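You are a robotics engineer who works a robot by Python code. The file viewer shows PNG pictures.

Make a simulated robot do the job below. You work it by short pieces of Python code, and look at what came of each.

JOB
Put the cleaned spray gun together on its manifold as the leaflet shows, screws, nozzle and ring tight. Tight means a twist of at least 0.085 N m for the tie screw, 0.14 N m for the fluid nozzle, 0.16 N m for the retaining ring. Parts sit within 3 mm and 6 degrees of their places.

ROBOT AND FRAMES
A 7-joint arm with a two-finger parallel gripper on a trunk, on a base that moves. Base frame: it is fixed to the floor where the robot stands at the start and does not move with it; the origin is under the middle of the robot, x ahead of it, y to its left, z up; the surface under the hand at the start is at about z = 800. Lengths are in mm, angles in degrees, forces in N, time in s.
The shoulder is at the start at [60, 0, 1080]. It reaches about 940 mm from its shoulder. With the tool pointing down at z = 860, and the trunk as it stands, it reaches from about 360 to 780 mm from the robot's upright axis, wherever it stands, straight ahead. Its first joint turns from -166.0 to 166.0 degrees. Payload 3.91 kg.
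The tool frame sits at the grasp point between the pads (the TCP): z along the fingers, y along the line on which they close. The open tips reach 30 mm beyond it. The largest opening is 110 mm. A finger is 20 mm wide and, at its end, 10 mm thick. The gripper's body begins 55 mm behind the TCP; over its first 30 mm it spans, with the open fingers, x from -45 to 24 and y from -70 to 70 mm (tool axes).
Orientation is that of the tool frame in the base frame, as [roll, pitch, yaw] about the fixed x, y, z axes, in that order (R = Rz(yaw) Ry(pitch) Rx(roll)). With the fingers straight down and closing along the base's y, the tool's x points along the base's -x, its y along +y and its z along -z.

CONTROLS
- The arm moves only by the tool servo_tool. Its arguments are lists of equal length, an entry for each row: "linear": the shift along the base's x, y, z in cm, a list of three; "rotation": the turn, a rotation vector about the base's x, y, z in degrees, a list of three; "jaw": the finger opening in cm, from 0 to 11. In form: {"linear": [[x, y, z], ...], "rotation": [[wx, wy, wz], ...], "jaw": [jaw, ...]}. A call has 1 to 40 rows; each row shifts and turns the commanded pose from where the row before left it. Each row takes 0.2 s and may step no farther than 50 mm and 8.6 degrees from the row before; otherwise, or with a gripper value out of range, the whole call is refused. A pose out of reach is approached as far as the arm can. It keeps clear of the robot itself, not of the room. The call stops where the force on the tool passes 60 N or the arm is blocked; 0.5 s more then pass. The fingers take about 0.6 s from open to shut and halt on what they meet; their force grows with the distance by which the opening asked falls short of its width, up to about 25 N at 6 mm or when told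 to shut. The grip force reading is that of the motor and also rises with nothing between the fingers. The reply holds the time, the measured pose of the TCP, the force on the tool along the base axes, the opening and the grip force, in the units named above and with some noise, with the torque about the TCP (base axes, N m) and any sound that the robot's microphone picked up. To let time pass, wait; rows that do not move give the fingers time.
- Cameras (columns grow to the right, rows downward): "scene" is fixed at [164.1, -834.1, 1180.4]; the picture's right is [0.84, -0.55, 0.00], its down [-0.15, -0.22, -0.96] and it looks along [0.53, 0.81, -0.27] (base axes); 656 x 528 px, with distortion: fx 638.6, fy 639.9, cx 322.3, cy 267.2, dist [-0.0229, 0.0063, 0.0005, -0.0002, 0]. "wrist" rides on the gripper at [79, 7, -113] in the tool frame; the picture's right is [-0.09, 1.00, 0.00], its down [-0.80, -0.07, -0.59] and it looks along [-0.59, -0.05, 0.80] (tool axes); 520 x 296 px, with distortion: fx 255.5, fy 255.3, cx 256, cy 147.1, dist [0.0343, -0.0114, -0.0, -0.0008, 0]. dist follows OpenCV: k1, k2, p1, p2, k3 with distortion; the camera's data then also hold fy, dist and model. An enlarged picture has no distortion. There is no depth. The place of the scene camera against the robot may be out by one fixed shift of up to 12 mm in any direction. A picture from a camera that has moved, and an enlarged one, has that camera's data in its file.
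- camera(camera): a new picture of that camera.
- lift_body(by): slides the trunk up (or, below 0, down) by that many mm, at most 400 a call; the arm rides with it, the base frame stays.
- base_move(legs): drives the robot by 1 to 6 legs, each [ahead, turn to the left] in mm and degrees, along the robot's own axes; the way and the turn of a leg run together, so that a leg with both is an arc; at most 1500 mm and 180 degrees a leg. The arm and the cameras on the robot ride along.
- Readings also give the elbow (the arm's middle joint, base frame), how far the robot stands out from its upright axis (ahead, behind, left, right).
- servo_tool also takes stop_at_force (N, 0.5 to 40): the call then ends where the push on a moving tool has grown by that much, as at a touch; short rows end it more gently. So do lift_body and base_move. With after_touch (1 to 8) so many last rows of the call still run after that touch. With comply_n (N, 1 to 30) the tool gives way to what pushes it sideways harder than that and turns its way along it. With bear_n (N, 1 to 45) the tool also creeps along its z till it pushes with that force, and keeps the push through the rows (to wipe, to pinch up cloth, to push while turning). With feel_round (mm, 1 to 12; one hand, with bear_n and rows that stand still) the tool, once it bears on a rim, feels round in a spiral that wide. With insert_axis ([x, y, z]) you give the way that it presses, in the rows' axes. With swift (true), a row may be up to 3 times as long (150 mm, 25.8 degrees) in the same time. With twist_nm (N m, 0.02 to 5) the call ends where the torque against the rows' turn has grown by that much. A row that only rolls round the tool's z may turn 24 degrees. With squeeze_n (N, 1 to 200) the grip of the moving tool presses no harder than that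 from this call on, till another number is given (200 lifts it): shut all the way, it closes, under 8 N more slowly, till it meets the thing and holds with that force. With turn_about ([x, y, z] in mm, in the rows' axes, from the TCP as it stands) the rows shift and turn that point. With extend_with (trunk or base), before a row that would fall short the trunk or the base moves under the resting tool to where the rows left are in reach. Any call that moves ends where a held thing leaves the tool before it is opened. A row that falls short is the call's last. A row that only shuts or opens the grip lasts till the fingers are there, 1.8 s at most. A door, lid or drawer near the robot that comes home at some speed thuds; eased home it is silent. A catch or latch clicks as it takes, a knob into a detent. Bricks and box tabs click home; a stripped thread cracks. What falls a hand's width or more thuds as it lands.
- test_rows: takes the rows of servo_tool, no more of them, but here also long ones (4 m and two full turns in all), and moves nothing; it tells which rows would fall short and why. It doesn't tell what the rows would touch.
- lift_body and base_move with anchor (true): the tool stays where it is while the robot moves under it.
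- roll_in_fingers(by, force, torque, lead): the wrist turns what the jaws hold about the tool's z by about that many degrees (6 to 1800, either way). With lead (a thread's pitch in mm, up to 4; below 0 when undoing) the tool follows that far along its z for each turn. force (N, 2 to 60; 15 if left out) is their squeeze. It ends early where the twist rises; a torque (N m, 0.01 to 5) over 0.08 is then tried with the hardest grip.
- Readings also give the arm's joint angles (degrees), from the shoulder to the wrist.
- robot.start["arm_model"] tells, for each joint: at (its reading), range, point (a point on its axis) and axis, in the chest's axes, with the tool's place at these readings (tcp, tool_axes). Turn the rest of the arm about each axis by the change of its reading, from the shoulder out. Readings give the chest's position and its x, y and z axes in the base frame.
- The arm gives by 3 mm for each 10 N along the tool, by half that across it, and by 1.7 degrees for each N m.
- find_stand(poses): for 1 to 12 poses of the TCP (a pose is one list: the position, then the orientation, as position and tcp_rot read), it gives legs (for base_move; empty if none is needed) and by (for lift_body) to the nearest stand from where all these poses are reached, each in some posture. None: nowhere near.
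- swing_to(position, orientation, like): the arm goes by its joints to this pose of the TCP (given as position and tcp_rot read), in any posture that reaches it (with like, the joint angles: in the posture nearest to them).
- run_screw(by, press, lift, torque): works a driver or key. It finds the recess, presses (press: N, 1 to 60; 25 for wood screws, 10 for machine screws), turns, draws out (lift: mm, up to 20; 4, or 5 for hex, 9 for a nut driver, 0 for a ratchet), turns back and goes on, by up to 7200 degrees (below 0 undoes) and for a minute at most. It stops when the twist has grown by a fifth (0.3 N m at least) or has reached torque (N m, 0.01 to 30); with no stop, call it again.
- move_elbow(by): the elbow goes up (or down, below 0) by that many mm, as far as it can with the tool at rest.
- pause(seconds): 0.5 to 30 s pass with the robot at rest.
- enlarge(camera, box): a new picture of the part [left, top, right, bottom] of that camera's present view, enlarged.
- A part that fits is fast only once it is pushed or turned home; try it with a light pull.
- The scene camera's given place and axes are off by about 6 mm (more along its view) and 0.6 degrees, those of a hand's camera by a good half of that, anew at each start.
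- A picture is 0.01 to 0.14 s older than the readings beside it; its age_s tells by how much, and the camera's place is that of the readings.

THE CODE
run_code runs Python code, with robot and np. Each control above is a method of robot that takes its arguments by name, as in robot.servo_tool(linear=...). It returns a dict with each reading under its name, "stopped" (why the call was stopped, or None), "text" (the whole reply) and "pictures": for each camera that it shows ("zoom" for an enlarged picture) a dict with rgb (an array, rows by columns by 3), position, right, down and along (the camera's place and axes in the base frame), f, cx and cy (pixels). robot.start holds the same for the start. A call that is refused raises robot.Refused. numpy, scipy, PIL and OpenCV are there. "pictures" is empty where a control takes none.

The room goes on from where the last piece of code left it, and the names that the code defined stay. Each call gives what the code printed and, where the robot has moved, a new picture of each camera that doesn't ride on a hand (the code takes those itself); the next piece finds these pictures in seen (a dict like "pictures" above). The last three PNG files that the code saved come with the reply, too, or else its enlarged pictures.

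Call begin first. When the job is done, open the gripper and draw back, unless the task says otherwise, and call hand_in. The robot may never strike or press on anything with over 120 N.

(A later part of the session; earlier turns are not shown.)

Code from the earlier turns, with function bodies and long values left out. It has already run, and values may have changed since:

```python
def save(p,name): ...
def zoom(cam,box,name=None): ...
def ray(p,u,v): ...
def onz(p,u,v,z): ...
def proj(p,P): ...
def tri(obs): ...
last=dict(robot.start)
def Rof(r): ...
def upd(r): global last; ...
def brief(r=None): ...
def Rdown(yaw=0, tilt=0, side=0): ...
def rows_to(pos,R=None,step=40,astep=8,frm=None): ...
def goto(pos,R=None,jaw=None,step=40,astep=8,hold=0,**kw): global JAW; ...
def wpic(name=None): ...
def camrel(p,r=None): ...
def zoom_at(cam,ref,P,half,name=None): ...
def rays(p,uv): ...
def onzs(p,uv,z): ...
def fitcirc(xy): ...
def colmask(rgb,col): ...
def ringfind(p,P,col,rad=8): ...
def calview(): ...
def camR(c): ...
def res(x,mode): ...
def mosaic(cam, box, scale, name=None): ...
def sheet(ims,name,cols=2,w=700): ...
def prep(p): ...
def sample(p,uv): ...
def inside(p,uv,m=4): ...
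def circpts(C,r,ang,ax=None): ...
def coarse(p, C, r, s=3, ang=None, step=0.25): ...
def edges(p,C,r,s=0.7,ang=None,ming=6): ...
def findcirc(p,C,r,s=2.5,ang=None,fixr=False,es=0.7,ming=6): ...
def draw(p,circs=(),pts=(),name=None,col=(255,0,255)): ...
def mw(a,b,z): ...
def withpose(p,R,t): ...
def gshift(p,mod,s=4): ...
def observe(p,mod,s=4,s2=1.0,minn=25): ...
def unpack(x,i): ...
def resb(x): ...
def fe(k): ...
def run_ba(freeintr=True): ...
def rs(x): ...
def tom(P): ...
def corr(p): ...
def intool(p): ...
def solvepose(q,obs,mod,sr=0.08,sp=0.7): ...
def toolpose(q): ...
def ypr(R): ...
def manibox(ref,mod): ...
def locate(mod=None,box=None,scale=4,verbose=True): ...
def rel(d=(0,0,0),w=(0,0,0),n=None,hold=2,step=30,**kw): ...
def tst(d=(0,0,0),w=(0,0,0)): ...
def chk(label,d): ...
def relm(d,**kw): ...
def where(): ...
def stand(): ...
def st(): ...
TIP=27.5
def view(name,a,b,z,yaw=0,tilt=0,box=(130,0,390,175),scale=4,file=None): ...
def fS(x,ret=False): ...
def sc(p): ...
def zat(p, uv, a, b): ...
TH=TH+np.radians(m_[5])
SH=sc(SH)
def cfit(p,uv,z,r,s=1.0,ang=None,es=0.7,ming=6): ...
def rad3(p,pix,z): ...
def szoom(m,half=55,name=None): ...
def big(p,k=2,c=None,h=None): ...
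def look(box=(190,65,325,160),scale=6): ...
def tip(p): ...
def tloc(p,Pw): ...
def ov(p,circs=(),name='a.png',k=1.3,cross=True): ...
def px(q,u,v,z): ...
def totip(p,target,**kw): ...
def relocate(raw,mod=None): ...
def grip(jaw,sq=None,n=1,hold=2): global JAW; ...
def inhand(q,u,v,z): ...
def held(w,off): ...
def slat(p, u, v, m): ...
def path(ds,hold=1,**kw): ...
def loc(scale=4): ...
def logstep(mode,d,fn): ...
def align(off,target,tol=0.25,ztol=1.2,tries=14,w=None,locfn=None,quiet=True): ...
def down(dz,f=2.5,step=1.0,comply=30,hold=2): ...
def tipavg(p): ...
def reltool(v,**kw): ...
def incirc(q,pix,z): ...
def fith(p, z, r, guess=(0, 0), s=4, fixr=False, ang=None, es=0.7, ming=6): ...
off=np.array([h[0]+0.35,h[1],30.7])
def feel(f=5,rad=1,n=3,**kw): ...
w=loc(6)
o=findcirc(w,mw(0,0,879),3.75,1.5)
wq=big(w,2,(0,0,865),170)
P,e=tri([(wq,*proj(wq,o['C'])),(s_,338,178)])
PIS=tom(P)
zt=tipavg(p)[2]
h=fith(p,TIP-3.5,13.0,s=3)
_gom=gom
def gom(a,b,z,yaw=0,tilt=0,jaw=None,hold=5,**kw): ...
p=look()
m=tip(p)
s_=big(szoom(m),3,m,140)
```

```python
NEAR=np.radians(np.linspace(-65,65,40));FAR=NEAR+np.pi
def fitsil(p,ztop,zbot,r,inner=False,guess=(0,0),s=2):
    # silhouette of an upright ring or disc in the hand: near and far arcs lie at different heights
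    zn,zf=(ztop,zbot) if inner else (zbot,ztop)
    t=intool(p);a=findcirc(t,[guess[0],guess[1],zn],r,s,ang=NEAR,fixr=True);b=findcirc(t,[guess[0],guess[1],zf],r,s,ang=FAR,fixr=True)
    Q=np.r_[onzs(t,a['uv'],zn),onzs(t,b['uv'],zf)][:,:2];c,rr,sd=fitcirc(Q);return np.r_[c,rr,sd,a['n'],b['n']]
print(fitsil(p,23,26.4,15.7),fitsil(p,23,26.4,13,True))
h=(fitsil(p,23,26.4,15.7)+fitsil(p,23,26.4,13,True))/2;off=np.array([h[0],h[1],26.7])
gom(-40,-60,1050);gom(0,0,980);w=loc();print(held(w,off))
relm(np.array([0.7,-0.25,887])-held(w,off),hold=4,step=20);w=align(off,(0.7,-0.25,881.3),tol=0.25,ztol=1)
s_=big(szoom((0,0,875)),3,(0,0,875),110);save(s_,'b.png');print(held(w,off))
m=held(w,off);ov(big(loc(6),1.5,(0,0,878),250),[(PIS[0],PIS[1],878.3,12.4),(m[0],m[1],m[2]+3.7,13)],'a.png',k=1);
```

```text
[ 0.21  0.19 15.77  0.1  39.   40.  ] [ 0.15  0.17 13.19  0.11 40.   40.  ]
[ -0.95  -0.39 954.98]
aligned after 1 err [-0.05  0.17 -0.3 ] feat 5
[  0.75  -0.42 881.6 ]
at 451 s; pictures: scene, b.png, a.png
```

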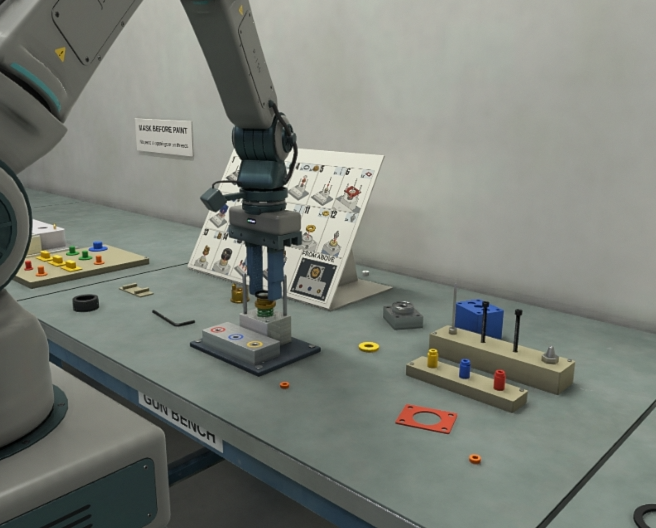

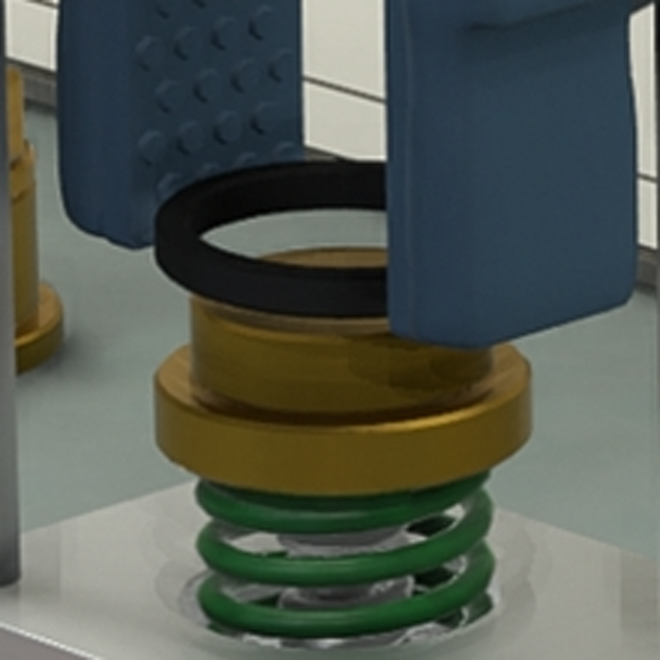

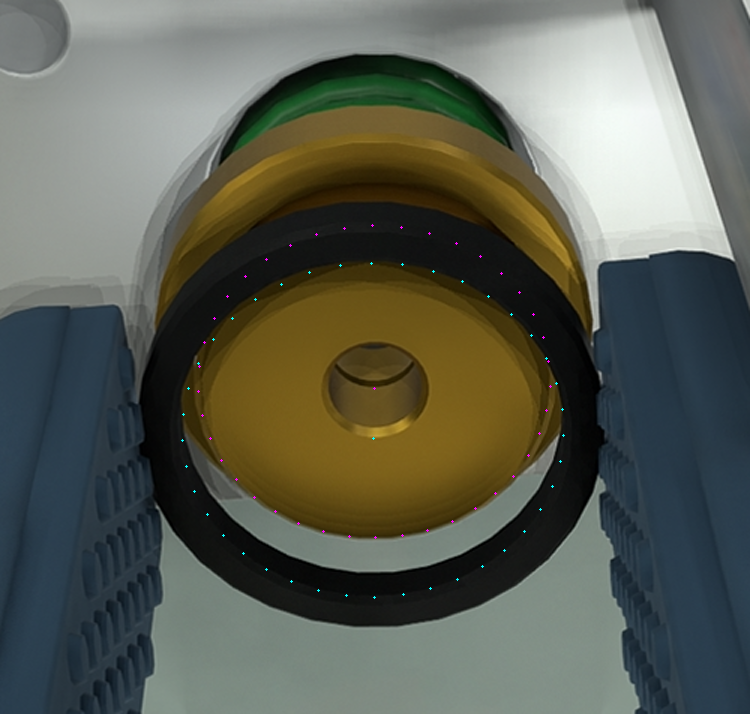

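```python
down(8.8,f=1.8);w=loc();print(held(w,off));st()
s_=big(szoom((0,0,875)),3,(0,0,875),110);save(s_,'b.png')
```

```text
STOPPED stopped in row 6: the force on the tool changed by as much as was asked; the commanded pos
[  1.09  -0.54 878.24]
t 452.9 m [  1.31   1.19 906.2 ] ypr [-0.14 -0.1   0.2 ] F [0.5, 0.0, 0.2]  T [0.03, 0.0, 0.02] w 30.5 g 6.3 stopped in row 6: the force on the tool changed by as much as was asked; the commanded pose now lies on the row's line, as far along as the tool got
at 453 s; pictures: scene, b.png
```

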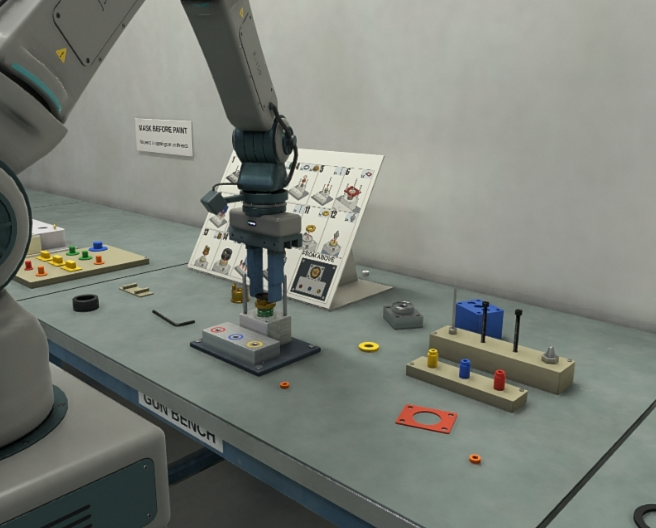

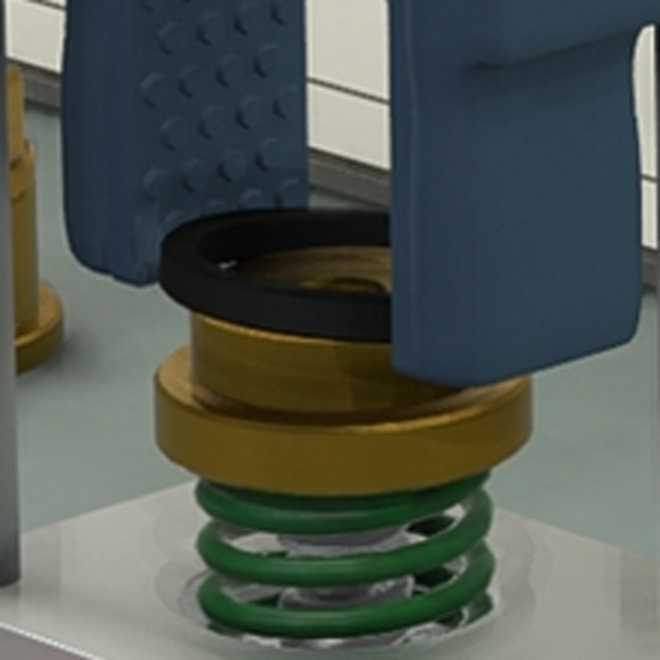

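```python
relm((-0.9,0.3,0.6),hold=3);w=loc();print(held(w,off));st()
s_=big(szoom((0,0,875)),3,(0,0,875),110);save(s_,'b.png')
m=held(w,off);ov(big(loc(6),1.5,(0,0,878),250),[(PIS[0],PIS[1],878.3,12.4),(m[0],m[1],m[2]+3.7,13)],'a.png',k=1);
```

```text
[  0.52   0.43 879.05]
t 453.8 m [ -0.48   1.01 907.1 ] ypr [-0.14 -0.1   0.2 ] F [-0.3, -0.3, -0.8] [-0.01, 0.09, -0.04] T [-0.03, 0.01, 0.04] w 30.5 g 6.2
at 454 s; pictures: scene, b.png, a.png
```

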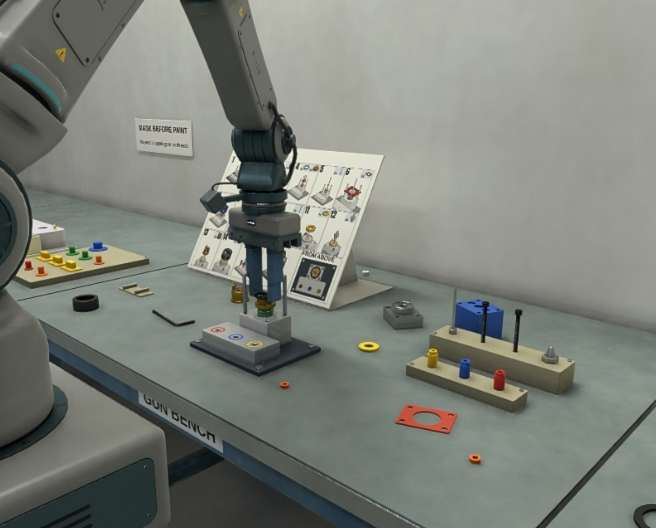

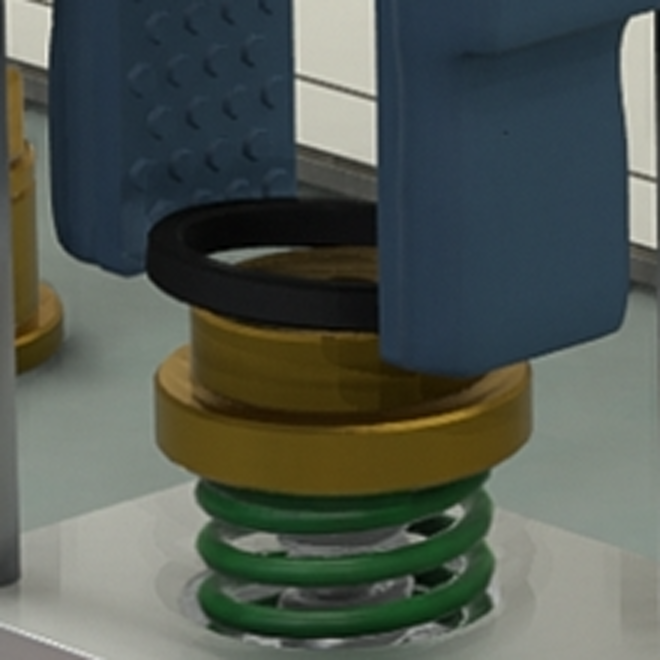

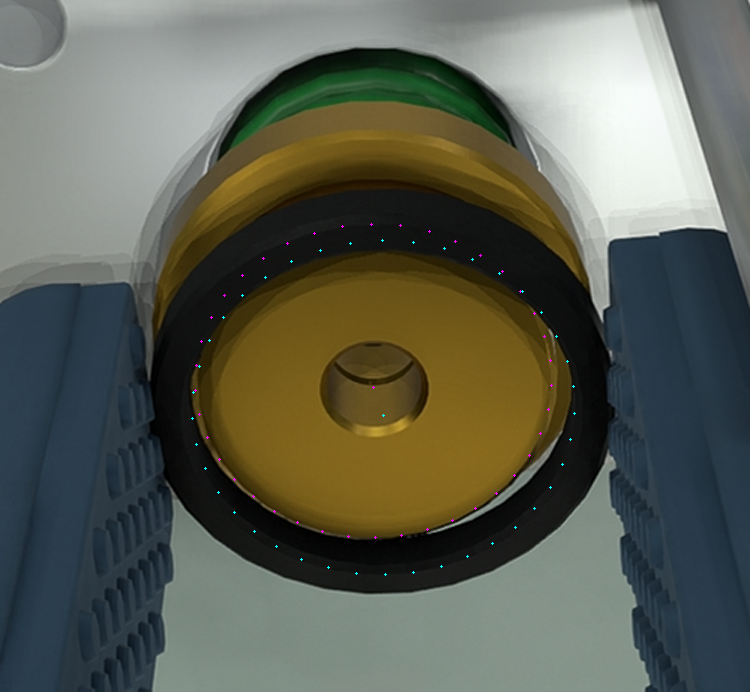

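```python
def sink(dz,f=2.0):
    r=upd(robot.lift_body(by=-dz,stop_at_force=f))
    if r['stopped']: print('STOPPED',r['stopped'][:80])
    return r
w=align(off,(0.5,-0.25,881),tol=0.2,ztol=1,tries=20)
sink(held(w,off)[2]-873,1.8);w=loc();print(held(w,off));st()
s_=big(szoom((0,0,875)),3,(0,0,875),110);save(s_,'b.png')
```

```text
aligned after 13 err [-0.19  0.04 -0.06] feat 5
STOPPED the force on the tool changed by as much as was asked; the commanded pose is now
[  0.8    0.02 873.4 ]
t 466.9 m [  1.13   0.   901.1 ] ypr [-0.14 -0.1   0.2 ] F [0.0, -0.9, 0.5]  T [-0.01, -0.02, -0.01] w 30.5 g 6.3 the force on the tool changed by as much as was asked; the commanded pose is now the measured one
at 467 s; pictures: scene, b.png
```

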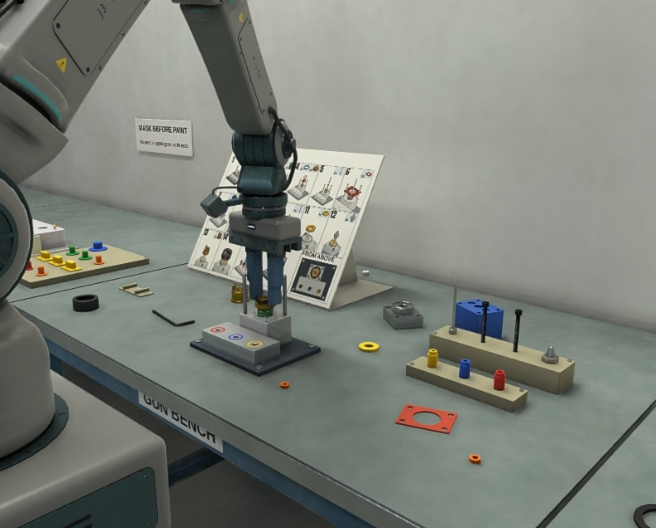

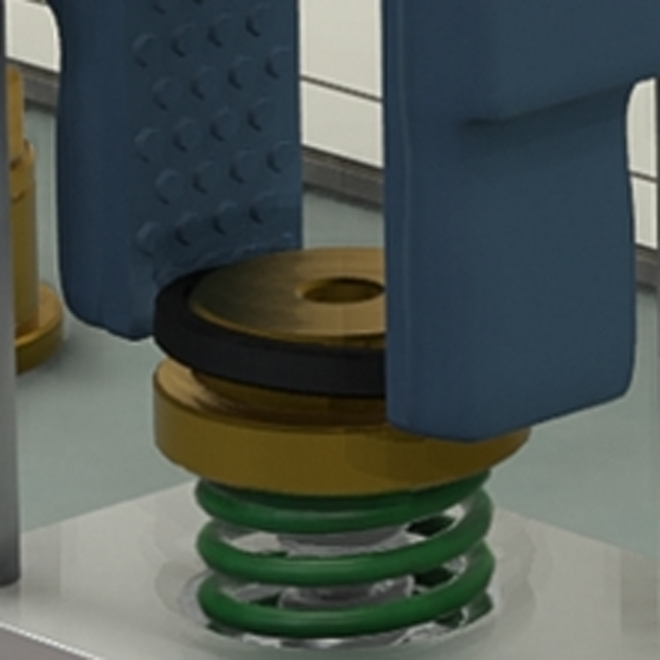

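```python
grip(3.9,hold=3);relm((0,0,25),step=8);relm((0,0,60),hold=4)
w=loc(6);wq=big(w,2,(0,0,870),170);save(wq,'a.png')
o=findcirc(w,mw(0.7,-0.2,878.5),3.75,1.5);PIS=tom(o['C']);print(PIS,o['r'])
s_=big(szoom((0,0,865)),3,(0,0,865),110);save(s_,'b.png')
```

```text
[  0.61  -0.2  878.5 ] 3.781378564631095
at 471 s; pictures: scene, a.png, b.png
```

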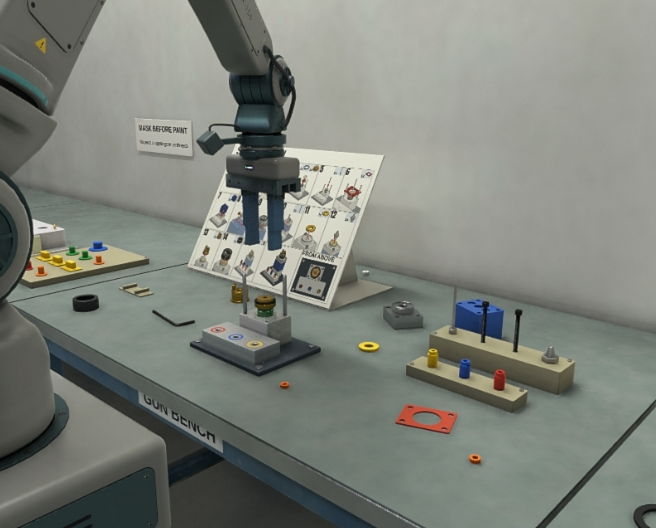

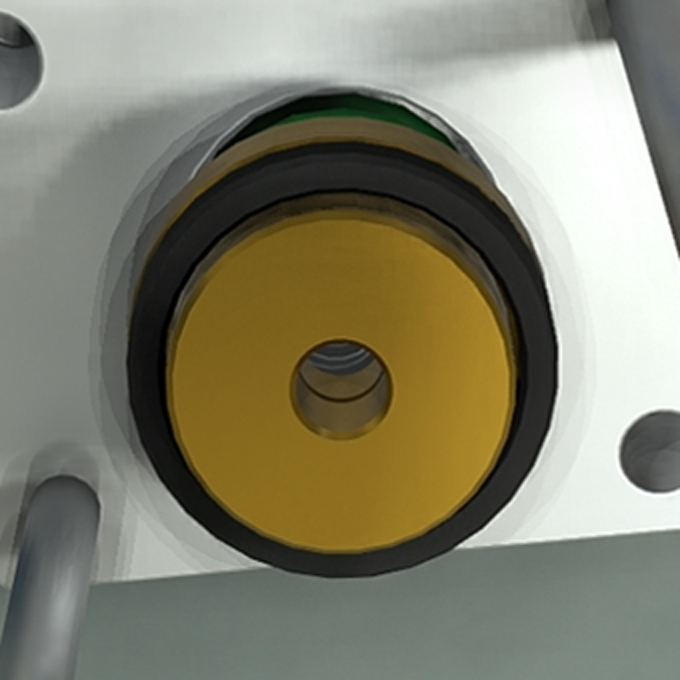

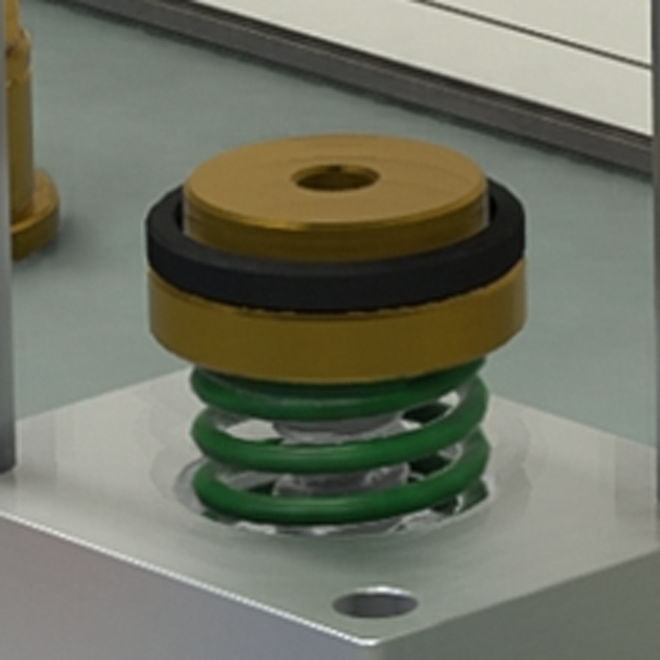

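```python
print('collar',zat(SH,(466,316),170,-225),zat(SH,(442,318),170,-225),zat(SH,(490,320),170,-225),zat(SH,(466,349),170,-225),'shaft',zat(SH,(465,200),170,-225),zat(SH,(481,200),170,-225))
gom(0,0,1010);gom(170,-225,1010,jaw=2.8);gom(170,-225,950);p=look();print(tipavg(p));
relm(np.array([170,-225,860])-tipavg(p),step=15,hold=4,stop_at_force=4);p=look((190,45,325,200));zt=tipavg(p)[2];print(tipavg(p));h=fith(p,TIP+zt-841.4,5.7,s=3);print(h)
q=ov(p,[(170,-225,841.4,6),(170,-225,833.4,6)],k=1)
```

```text
collar (np.float64(841.83), 0.15) (np.float64(840.84), 5.94) (np.float64(841.27), -5.71) (np.float64(833.17), -0.32) shaft (np.float64(871.96), 2.04) (np.float64(872.25), -1.8)
[ 168.51 -225.27  919.93]
[ 170.53 -224.45  860.62]
[-0.53 -0.82 46.72  6.   51.    0.03]
at 479 s; pictures: scene, a.png
```

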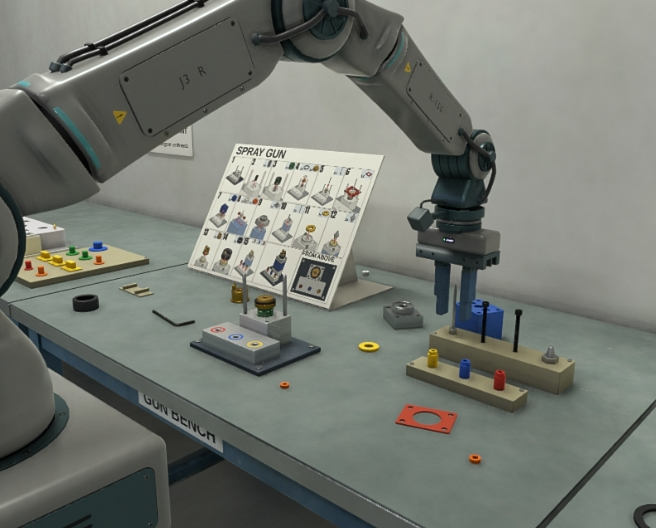

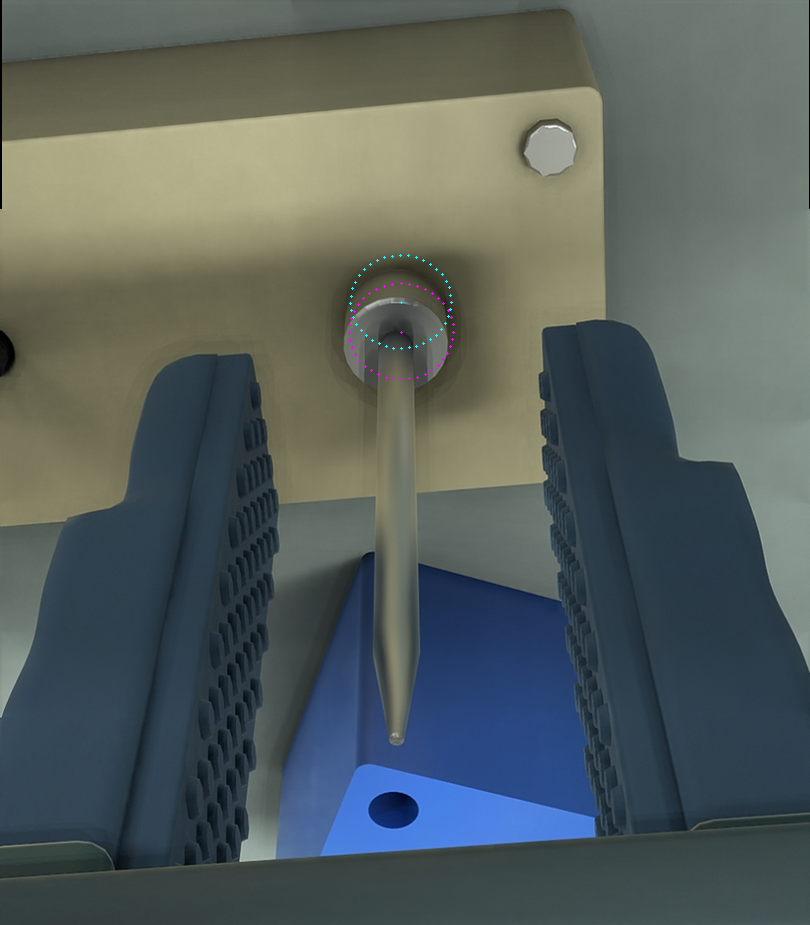

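```python
reltool([h[0],h[1],zt-840],step=4,hold=3,stop_at_force=3);p=look();zt=tipavg(p)[2];h=fith(p,TIP+zt-841.4,6,s=3);print(zt,h)
reltool([h[0],h[1],2],hold=2,stop_at_force=3)
sink(7,2.5);upd(robot.pause(seconds=0.5));st();p=look();print(tipavg(p));h=fith(p,TIP-8,6,s=3);print(h);q=ov(p,[])
```

```text
842.0583282360735 [-2.3   0.45 28.16  6.04 51.    0.03]
STOPPED the force on the tool changed by as much as was asked; the commanded pose is now
t 484.0 m [ 171.75 -225.07  860.6 ] ypr [-0.14 -0.1  -0.  ] F [0.6, -0.2, -0.1] [0.28, -0.58, 0.32] T [-0.02, -0.04, 0.03] w 27.8 g 0.0 
[ 171.44 -225.74  833.91]
[ 1.99  0.33 19.5   5.98 51.    0.04]
at 484 s; pictures: scene, a.png
```

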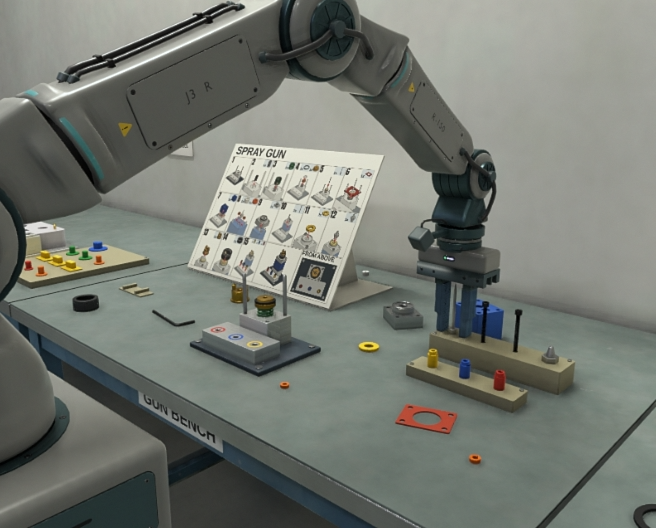

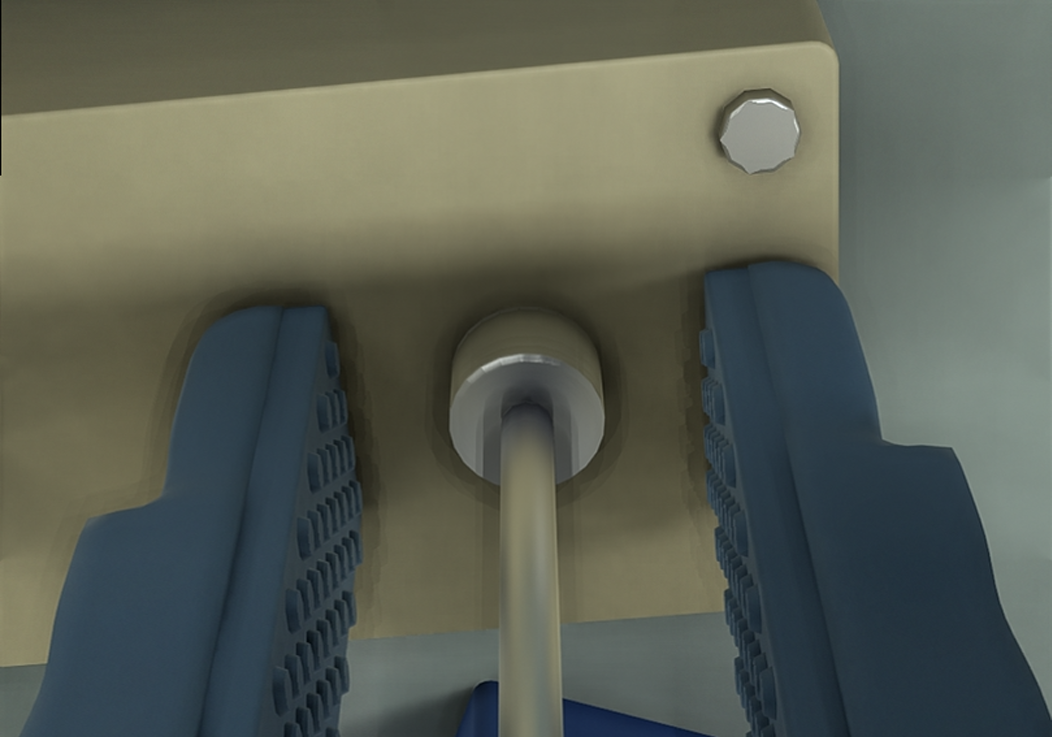

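```python
reltool([1.4,0.2,-1.3],hold=3);p=look();h=fith(p,TIP-6.8,6,s=3);print(h,tipavg(p))
grip(0,12,hold=5);st();p=look();h=fith(p,TIP-6.8,6,s=3);print(h)
r=path([(0,0,1.5)]*8,hold=1,stop_at_force=5,comply_n=3);st()
r=path([(0,0,3)]*8,hold=2,stop_at_force=5);st()
m=tip(look((212,89,299,138)));s_=big(szoom(m),2,m,220);save(s_,'b.png')
```

```text
[ 0.58  0.18 20.7   5.99 51.    0.04] [ 170.3  -225.95  835.14]
t 487.3 m [ 170.39 -224.74  863.1 ] ypr [-0.04 -0.2  -0.1 ] F [0.1, -0.1, 0.6] [-0.14, 0.04, 0.13] T [0.0, -0.01, -0.03] w 11.1 g 11.7 
[ 1.24  0.16 20.7   5.96 41.    0.06]
t 489.3 m [ 169.91 -225.44  874.  ] ypr [-0.04 -0.2  -0.1 ] F [0.0, -0.2, 0.0]  T [-0.01, -0.04, -0.01] w 11.1 g 10.7 
t 491.5 m [ 169.43 -223.17  898.  ] ypr [-0.04 -0.2  -0.1 ] F [1.0, 0.1, -0.2] [-0.47, -0.4, -0.51] T [0.03, 0.0, 0.03] w 11.1 g 11.1
at 492 s; pictures: scene, b.png
```

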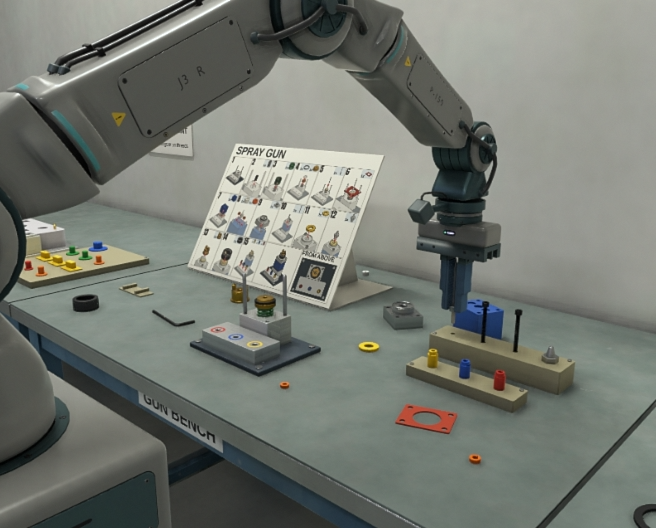

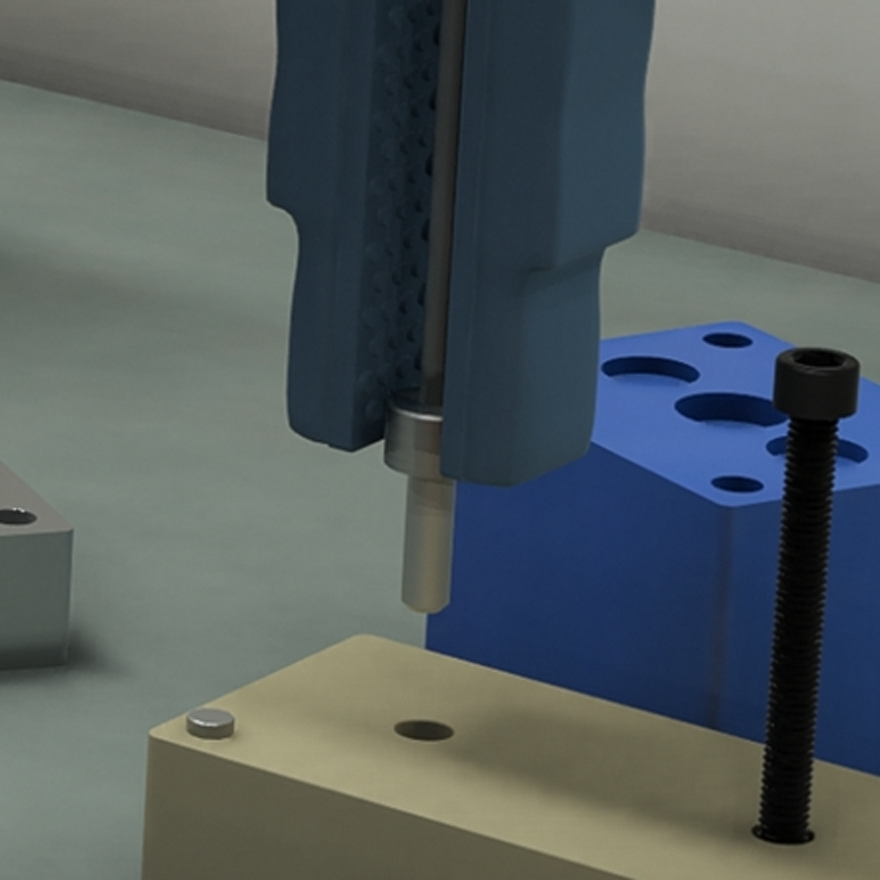

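```python
gom(170,-225,1020);gom(0,0,1020);w=loc();off=np.array([1.0,0.15,48.7]);print(held(w,off))
relm(np.array([0.6,-0.2,888])-held(w,off),hold=5,step=15);w=loc(6);m=held(w,off);print(m,ypr(toolpose(w)[1]))
wq=ov(big(w,2,(0,0,900),210),[(m[0],m[1],m[2]+1,2.9),tuple(held(w,[1.0,0.15,20.7]))+(6,)],'a.png',k=1)
s_=big(szoom((0,0,900)),3,(0,0,900),140);save(s_,'b.png')
```

```text
[  1.68  -4.05 972.51]
[  1.04   0.92 886.91] [13.79  0.47  0.23]
at 498 s; pictures: scene, a.png, b.png
```

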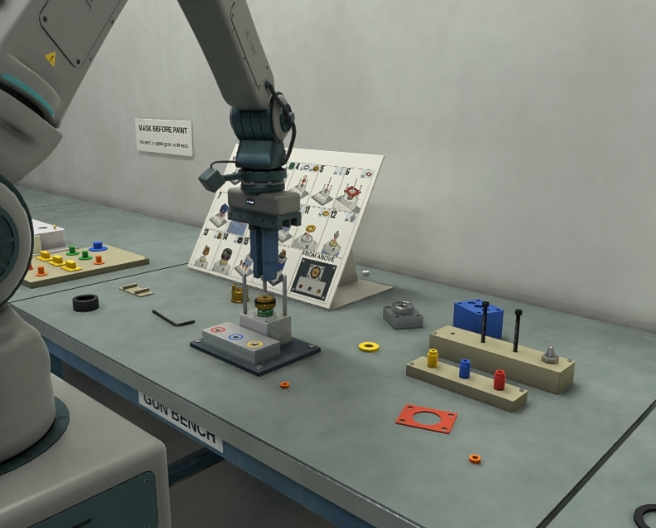

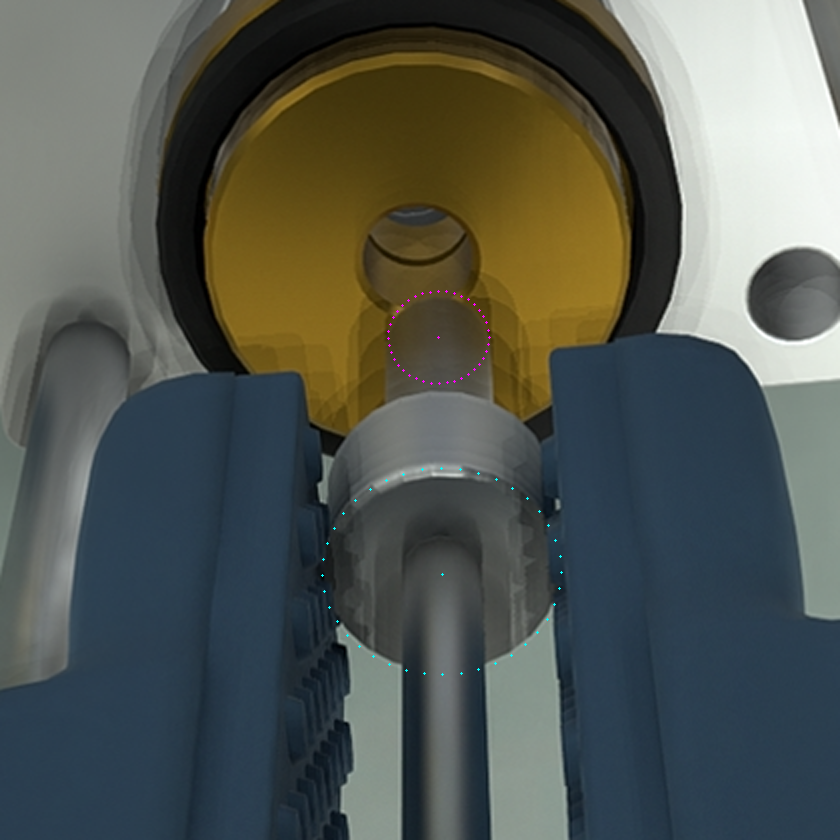

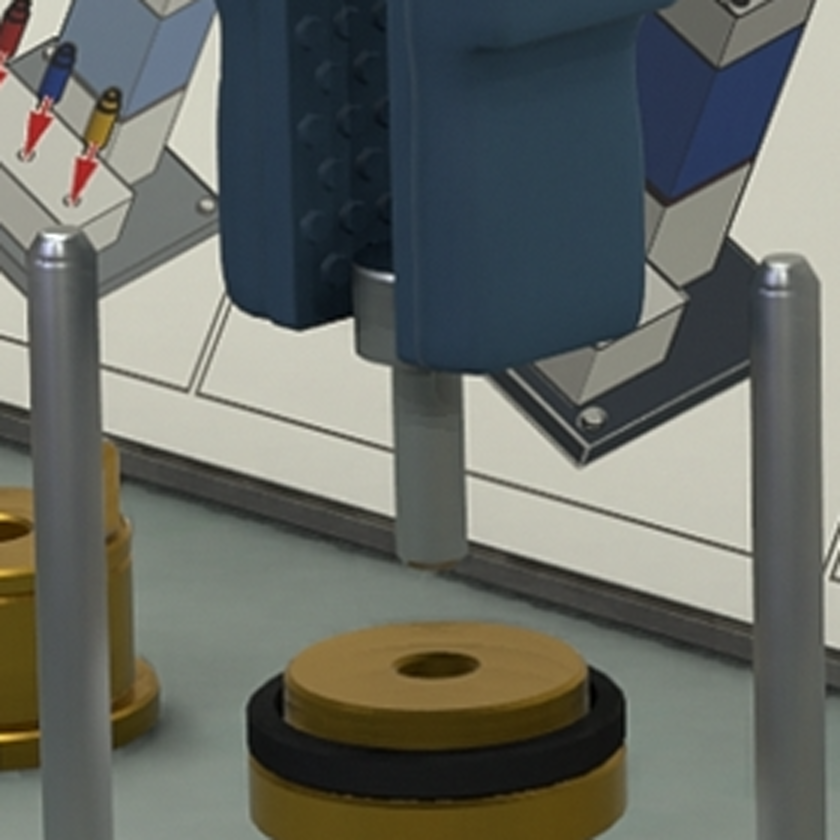

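```python
print(zat(s_,(432.5,556),m[0],m[1]),zat(s_,(432.5,566),m[0],m[1]),zat(s_,(436,664),PIS[0],PIS[1]))
off=np.array([0.95,0.15,48.5])
w=align(off,(0.6,-0.2,880.8),tol=0.22,ztol=1,tries=20,w=w)
sink(6,1.5);w=loc();print(held(w,off));st()
s_=big(szoom((0,0,885)),3,(0,0,885),120);save(s_,'b.png')
```

```text
(np.float64(887.87), -0.34) (np.float64(886.99), -0.32) (np.float64(878.69), -0.03)
aligned after 12 err [0.2  0.01 0.55] feat 6
[  0.52   0.04 874.5 ]
t 510.3 m [  1.2   -0.53 923.1 ] ypr [-0.04  0.3   0.2 ] F [-0.1, 0.2, 0.2]  T [0.02, 0.0, 0.06] w 11.1 g 11.3
at 510 s; pictures: scene, b.png
```

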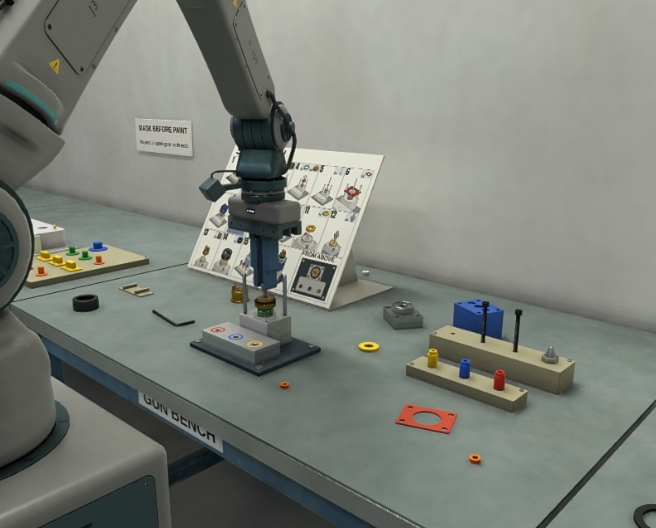

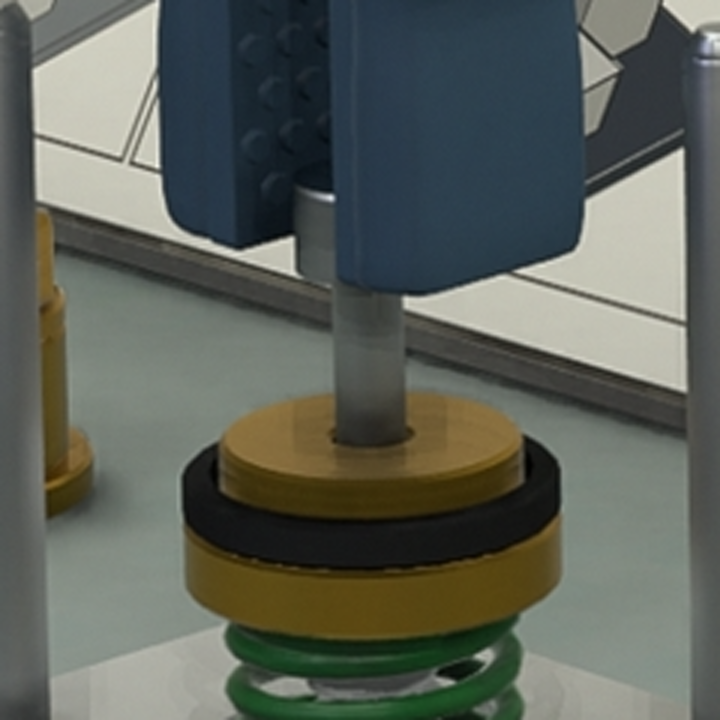

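```python
sink(7,2);w=loc();print(held(w,off));
sink(10.5,2);w=loc();print(held(w,off));st()
s_=big(szoom((0,0,880)),3,(0,0,880),120);save(s_,'b.png')
```

```text
[  1.25  -0.26 866.97]
STOPPED the force on the tool changed by as much as was asked; the commanded pose is now
[  1.17  -0.13 859.55]
t 512.7 m [  2.65   0.35 907.7 ] ypr [-0.04  0.4   0.3 ] F [0.7, 0.0, 1.1]  T [0.0, 0.02, 0.02] w 11.1 g 10.9 the force on the tool changed by as much as was asked; the commanded pose is now the measured one
at 513 s; pictures: scene, b.png
```

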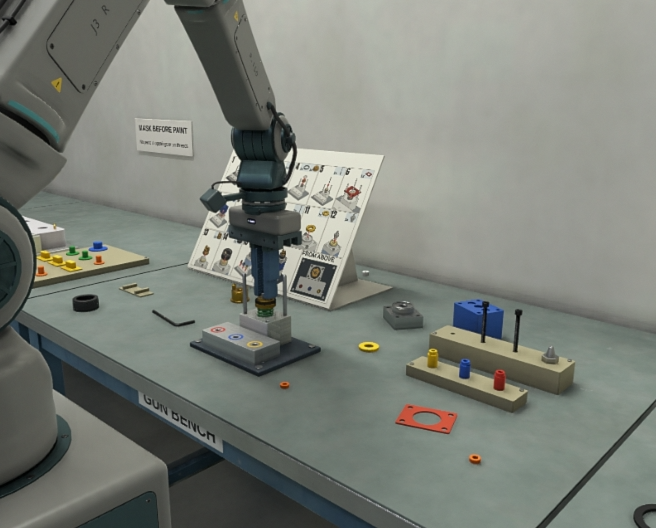

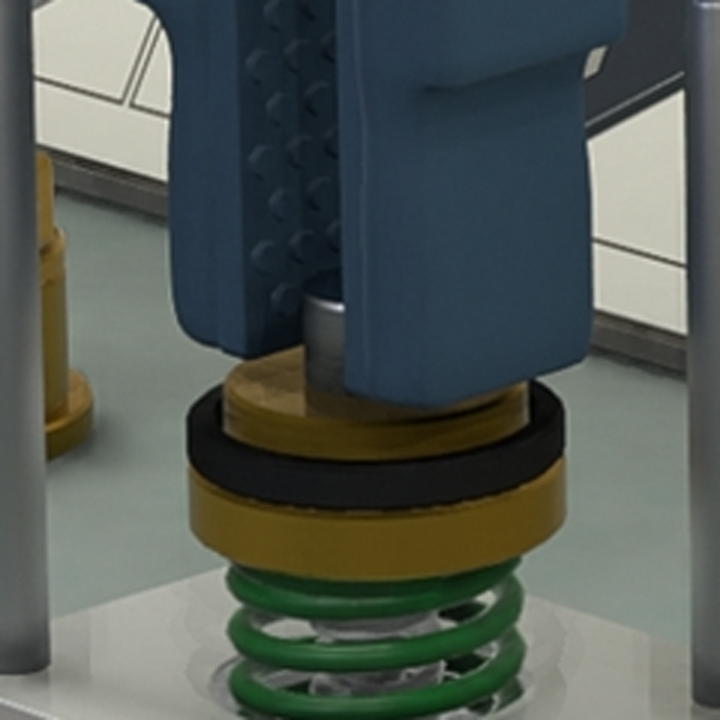

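```python
NA=np.radians(np.linspace(-70,70,50))+np.pi+TH
def pistonpos(w,g=(0.5,0)):
    o=findcirc(w,mw(g[0],g[1],878.5),12.0,1.2,ang=NA,fixr=True,es=0.4);o2=findcirc(w,mw(g[0],g[1],865.9),15.55,1.2,ang=NA,fixr=True,es=0.4)
    return tom(o['C'])[:2],tom(o2['C'])[:2]
w=loc(6);print(pistonpos(w))
upd(robot.lift_body(by=1))
for i in range(3):
    e=np.array([-0.25,0,860.3])-held(w,off)
    if np.hypot(*e[:2])<0.3: break
    g=0.8 if i==0 else 0.5
    path([(e[0]*g,e[1]*g,1.2),(0,0,-1.2)],hold=2);w=loc(6);print(held(w,off),last['mean force'],pistonpos(w))
wq=big(w,2,(0,0,880),210);save(wq,'a.png')
s_=big(szoom((0,0,880)),3,(0,0,880),120);save(s_,'b.png')
```

```text
(array([ 0.86, -0.31]), array([ 0.72, -0.25]))
[  0.45  -0.61 861.11] [-0.14, 0.25, -0.19] (array([-0.33, -0.51]), array([ 0.33, -0.53]))
[ -0.83  -0.41 860.73] [0.2, 0.03, -0.46] (array([-0.81, -0.54]), array([-0.97, -0.59]))
[ -0.02   0.39 859.51] [-0.05, -0.34, 0.05] (array([-1.07, -0.28]), array([-0.52,  0.14]))
at 516 s; pictures: scene, a.png, b.png
```

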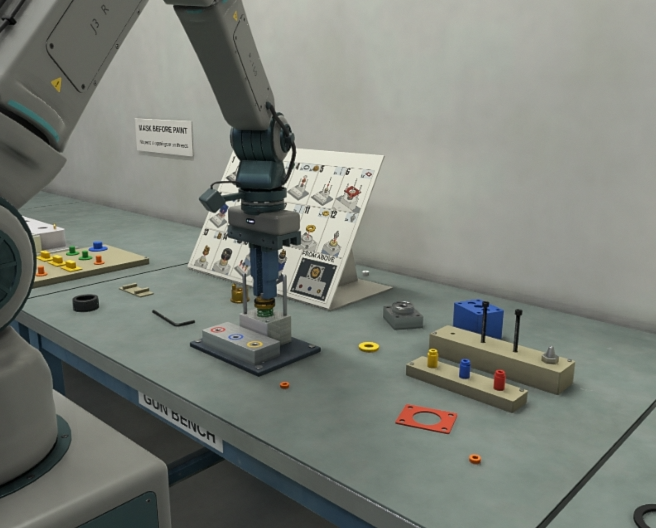

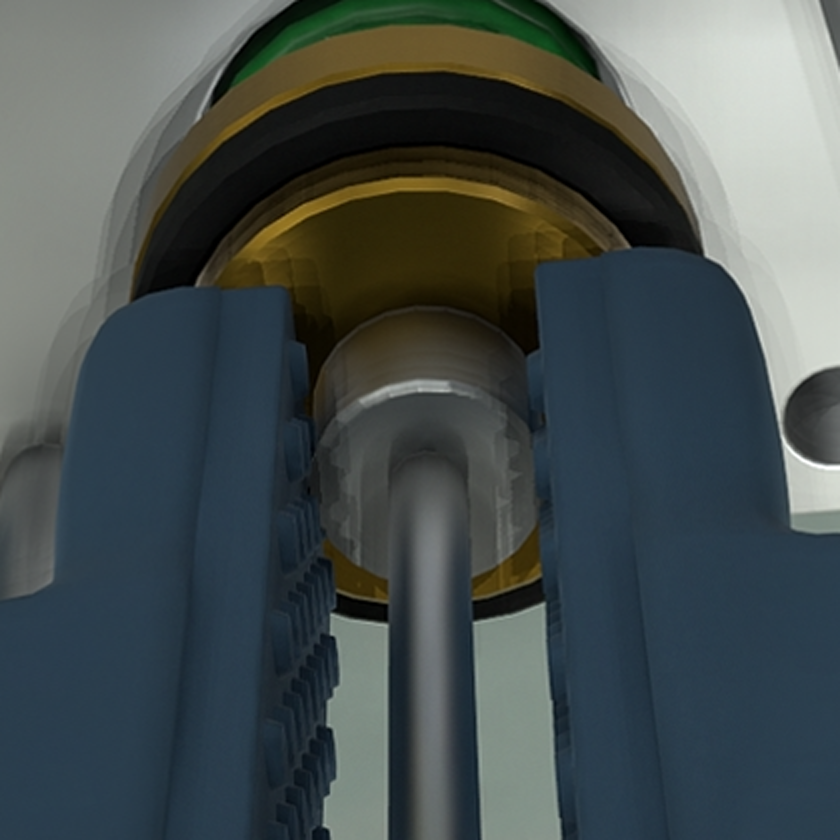

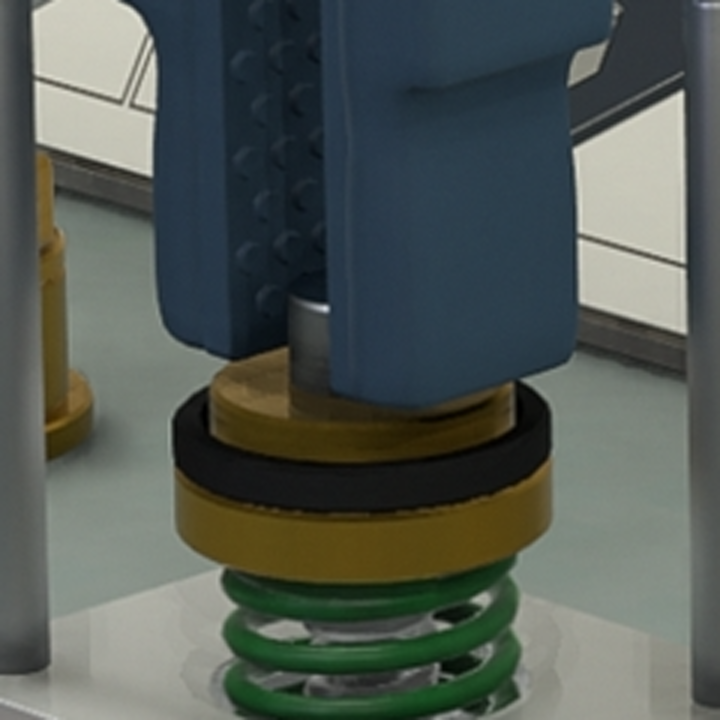

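```python
grip(2.6,hold=3);relm((0,0,30),step=8);relm((0,0,70),step=20,hold=4);st()
w=loc(6);wq=big(w,1.5,(0,0,900),290);save(wq,'a.png')
s_=big(szoom((0,0,905)),2,(0,0,905),240);save(s_,'b.png');print(tip(w),pistonpos(w,(0,0)))
```

```text
t 520.2 m [   0.96    0.14 1007.8 ] ypr [0.06 0.4  0.3 ] F [-0.5, 0.2, 0.3] [-0.32, -0.39, 0.35] T [0.01, 0.0, 0.0] w 26.0 g 0.1 
[  1.08  -0.3  980.49] (array([-0.4,  0.1]), array([-1.28, -0.15]))
at 520 s; pictures: scene, a.png, b.png
```

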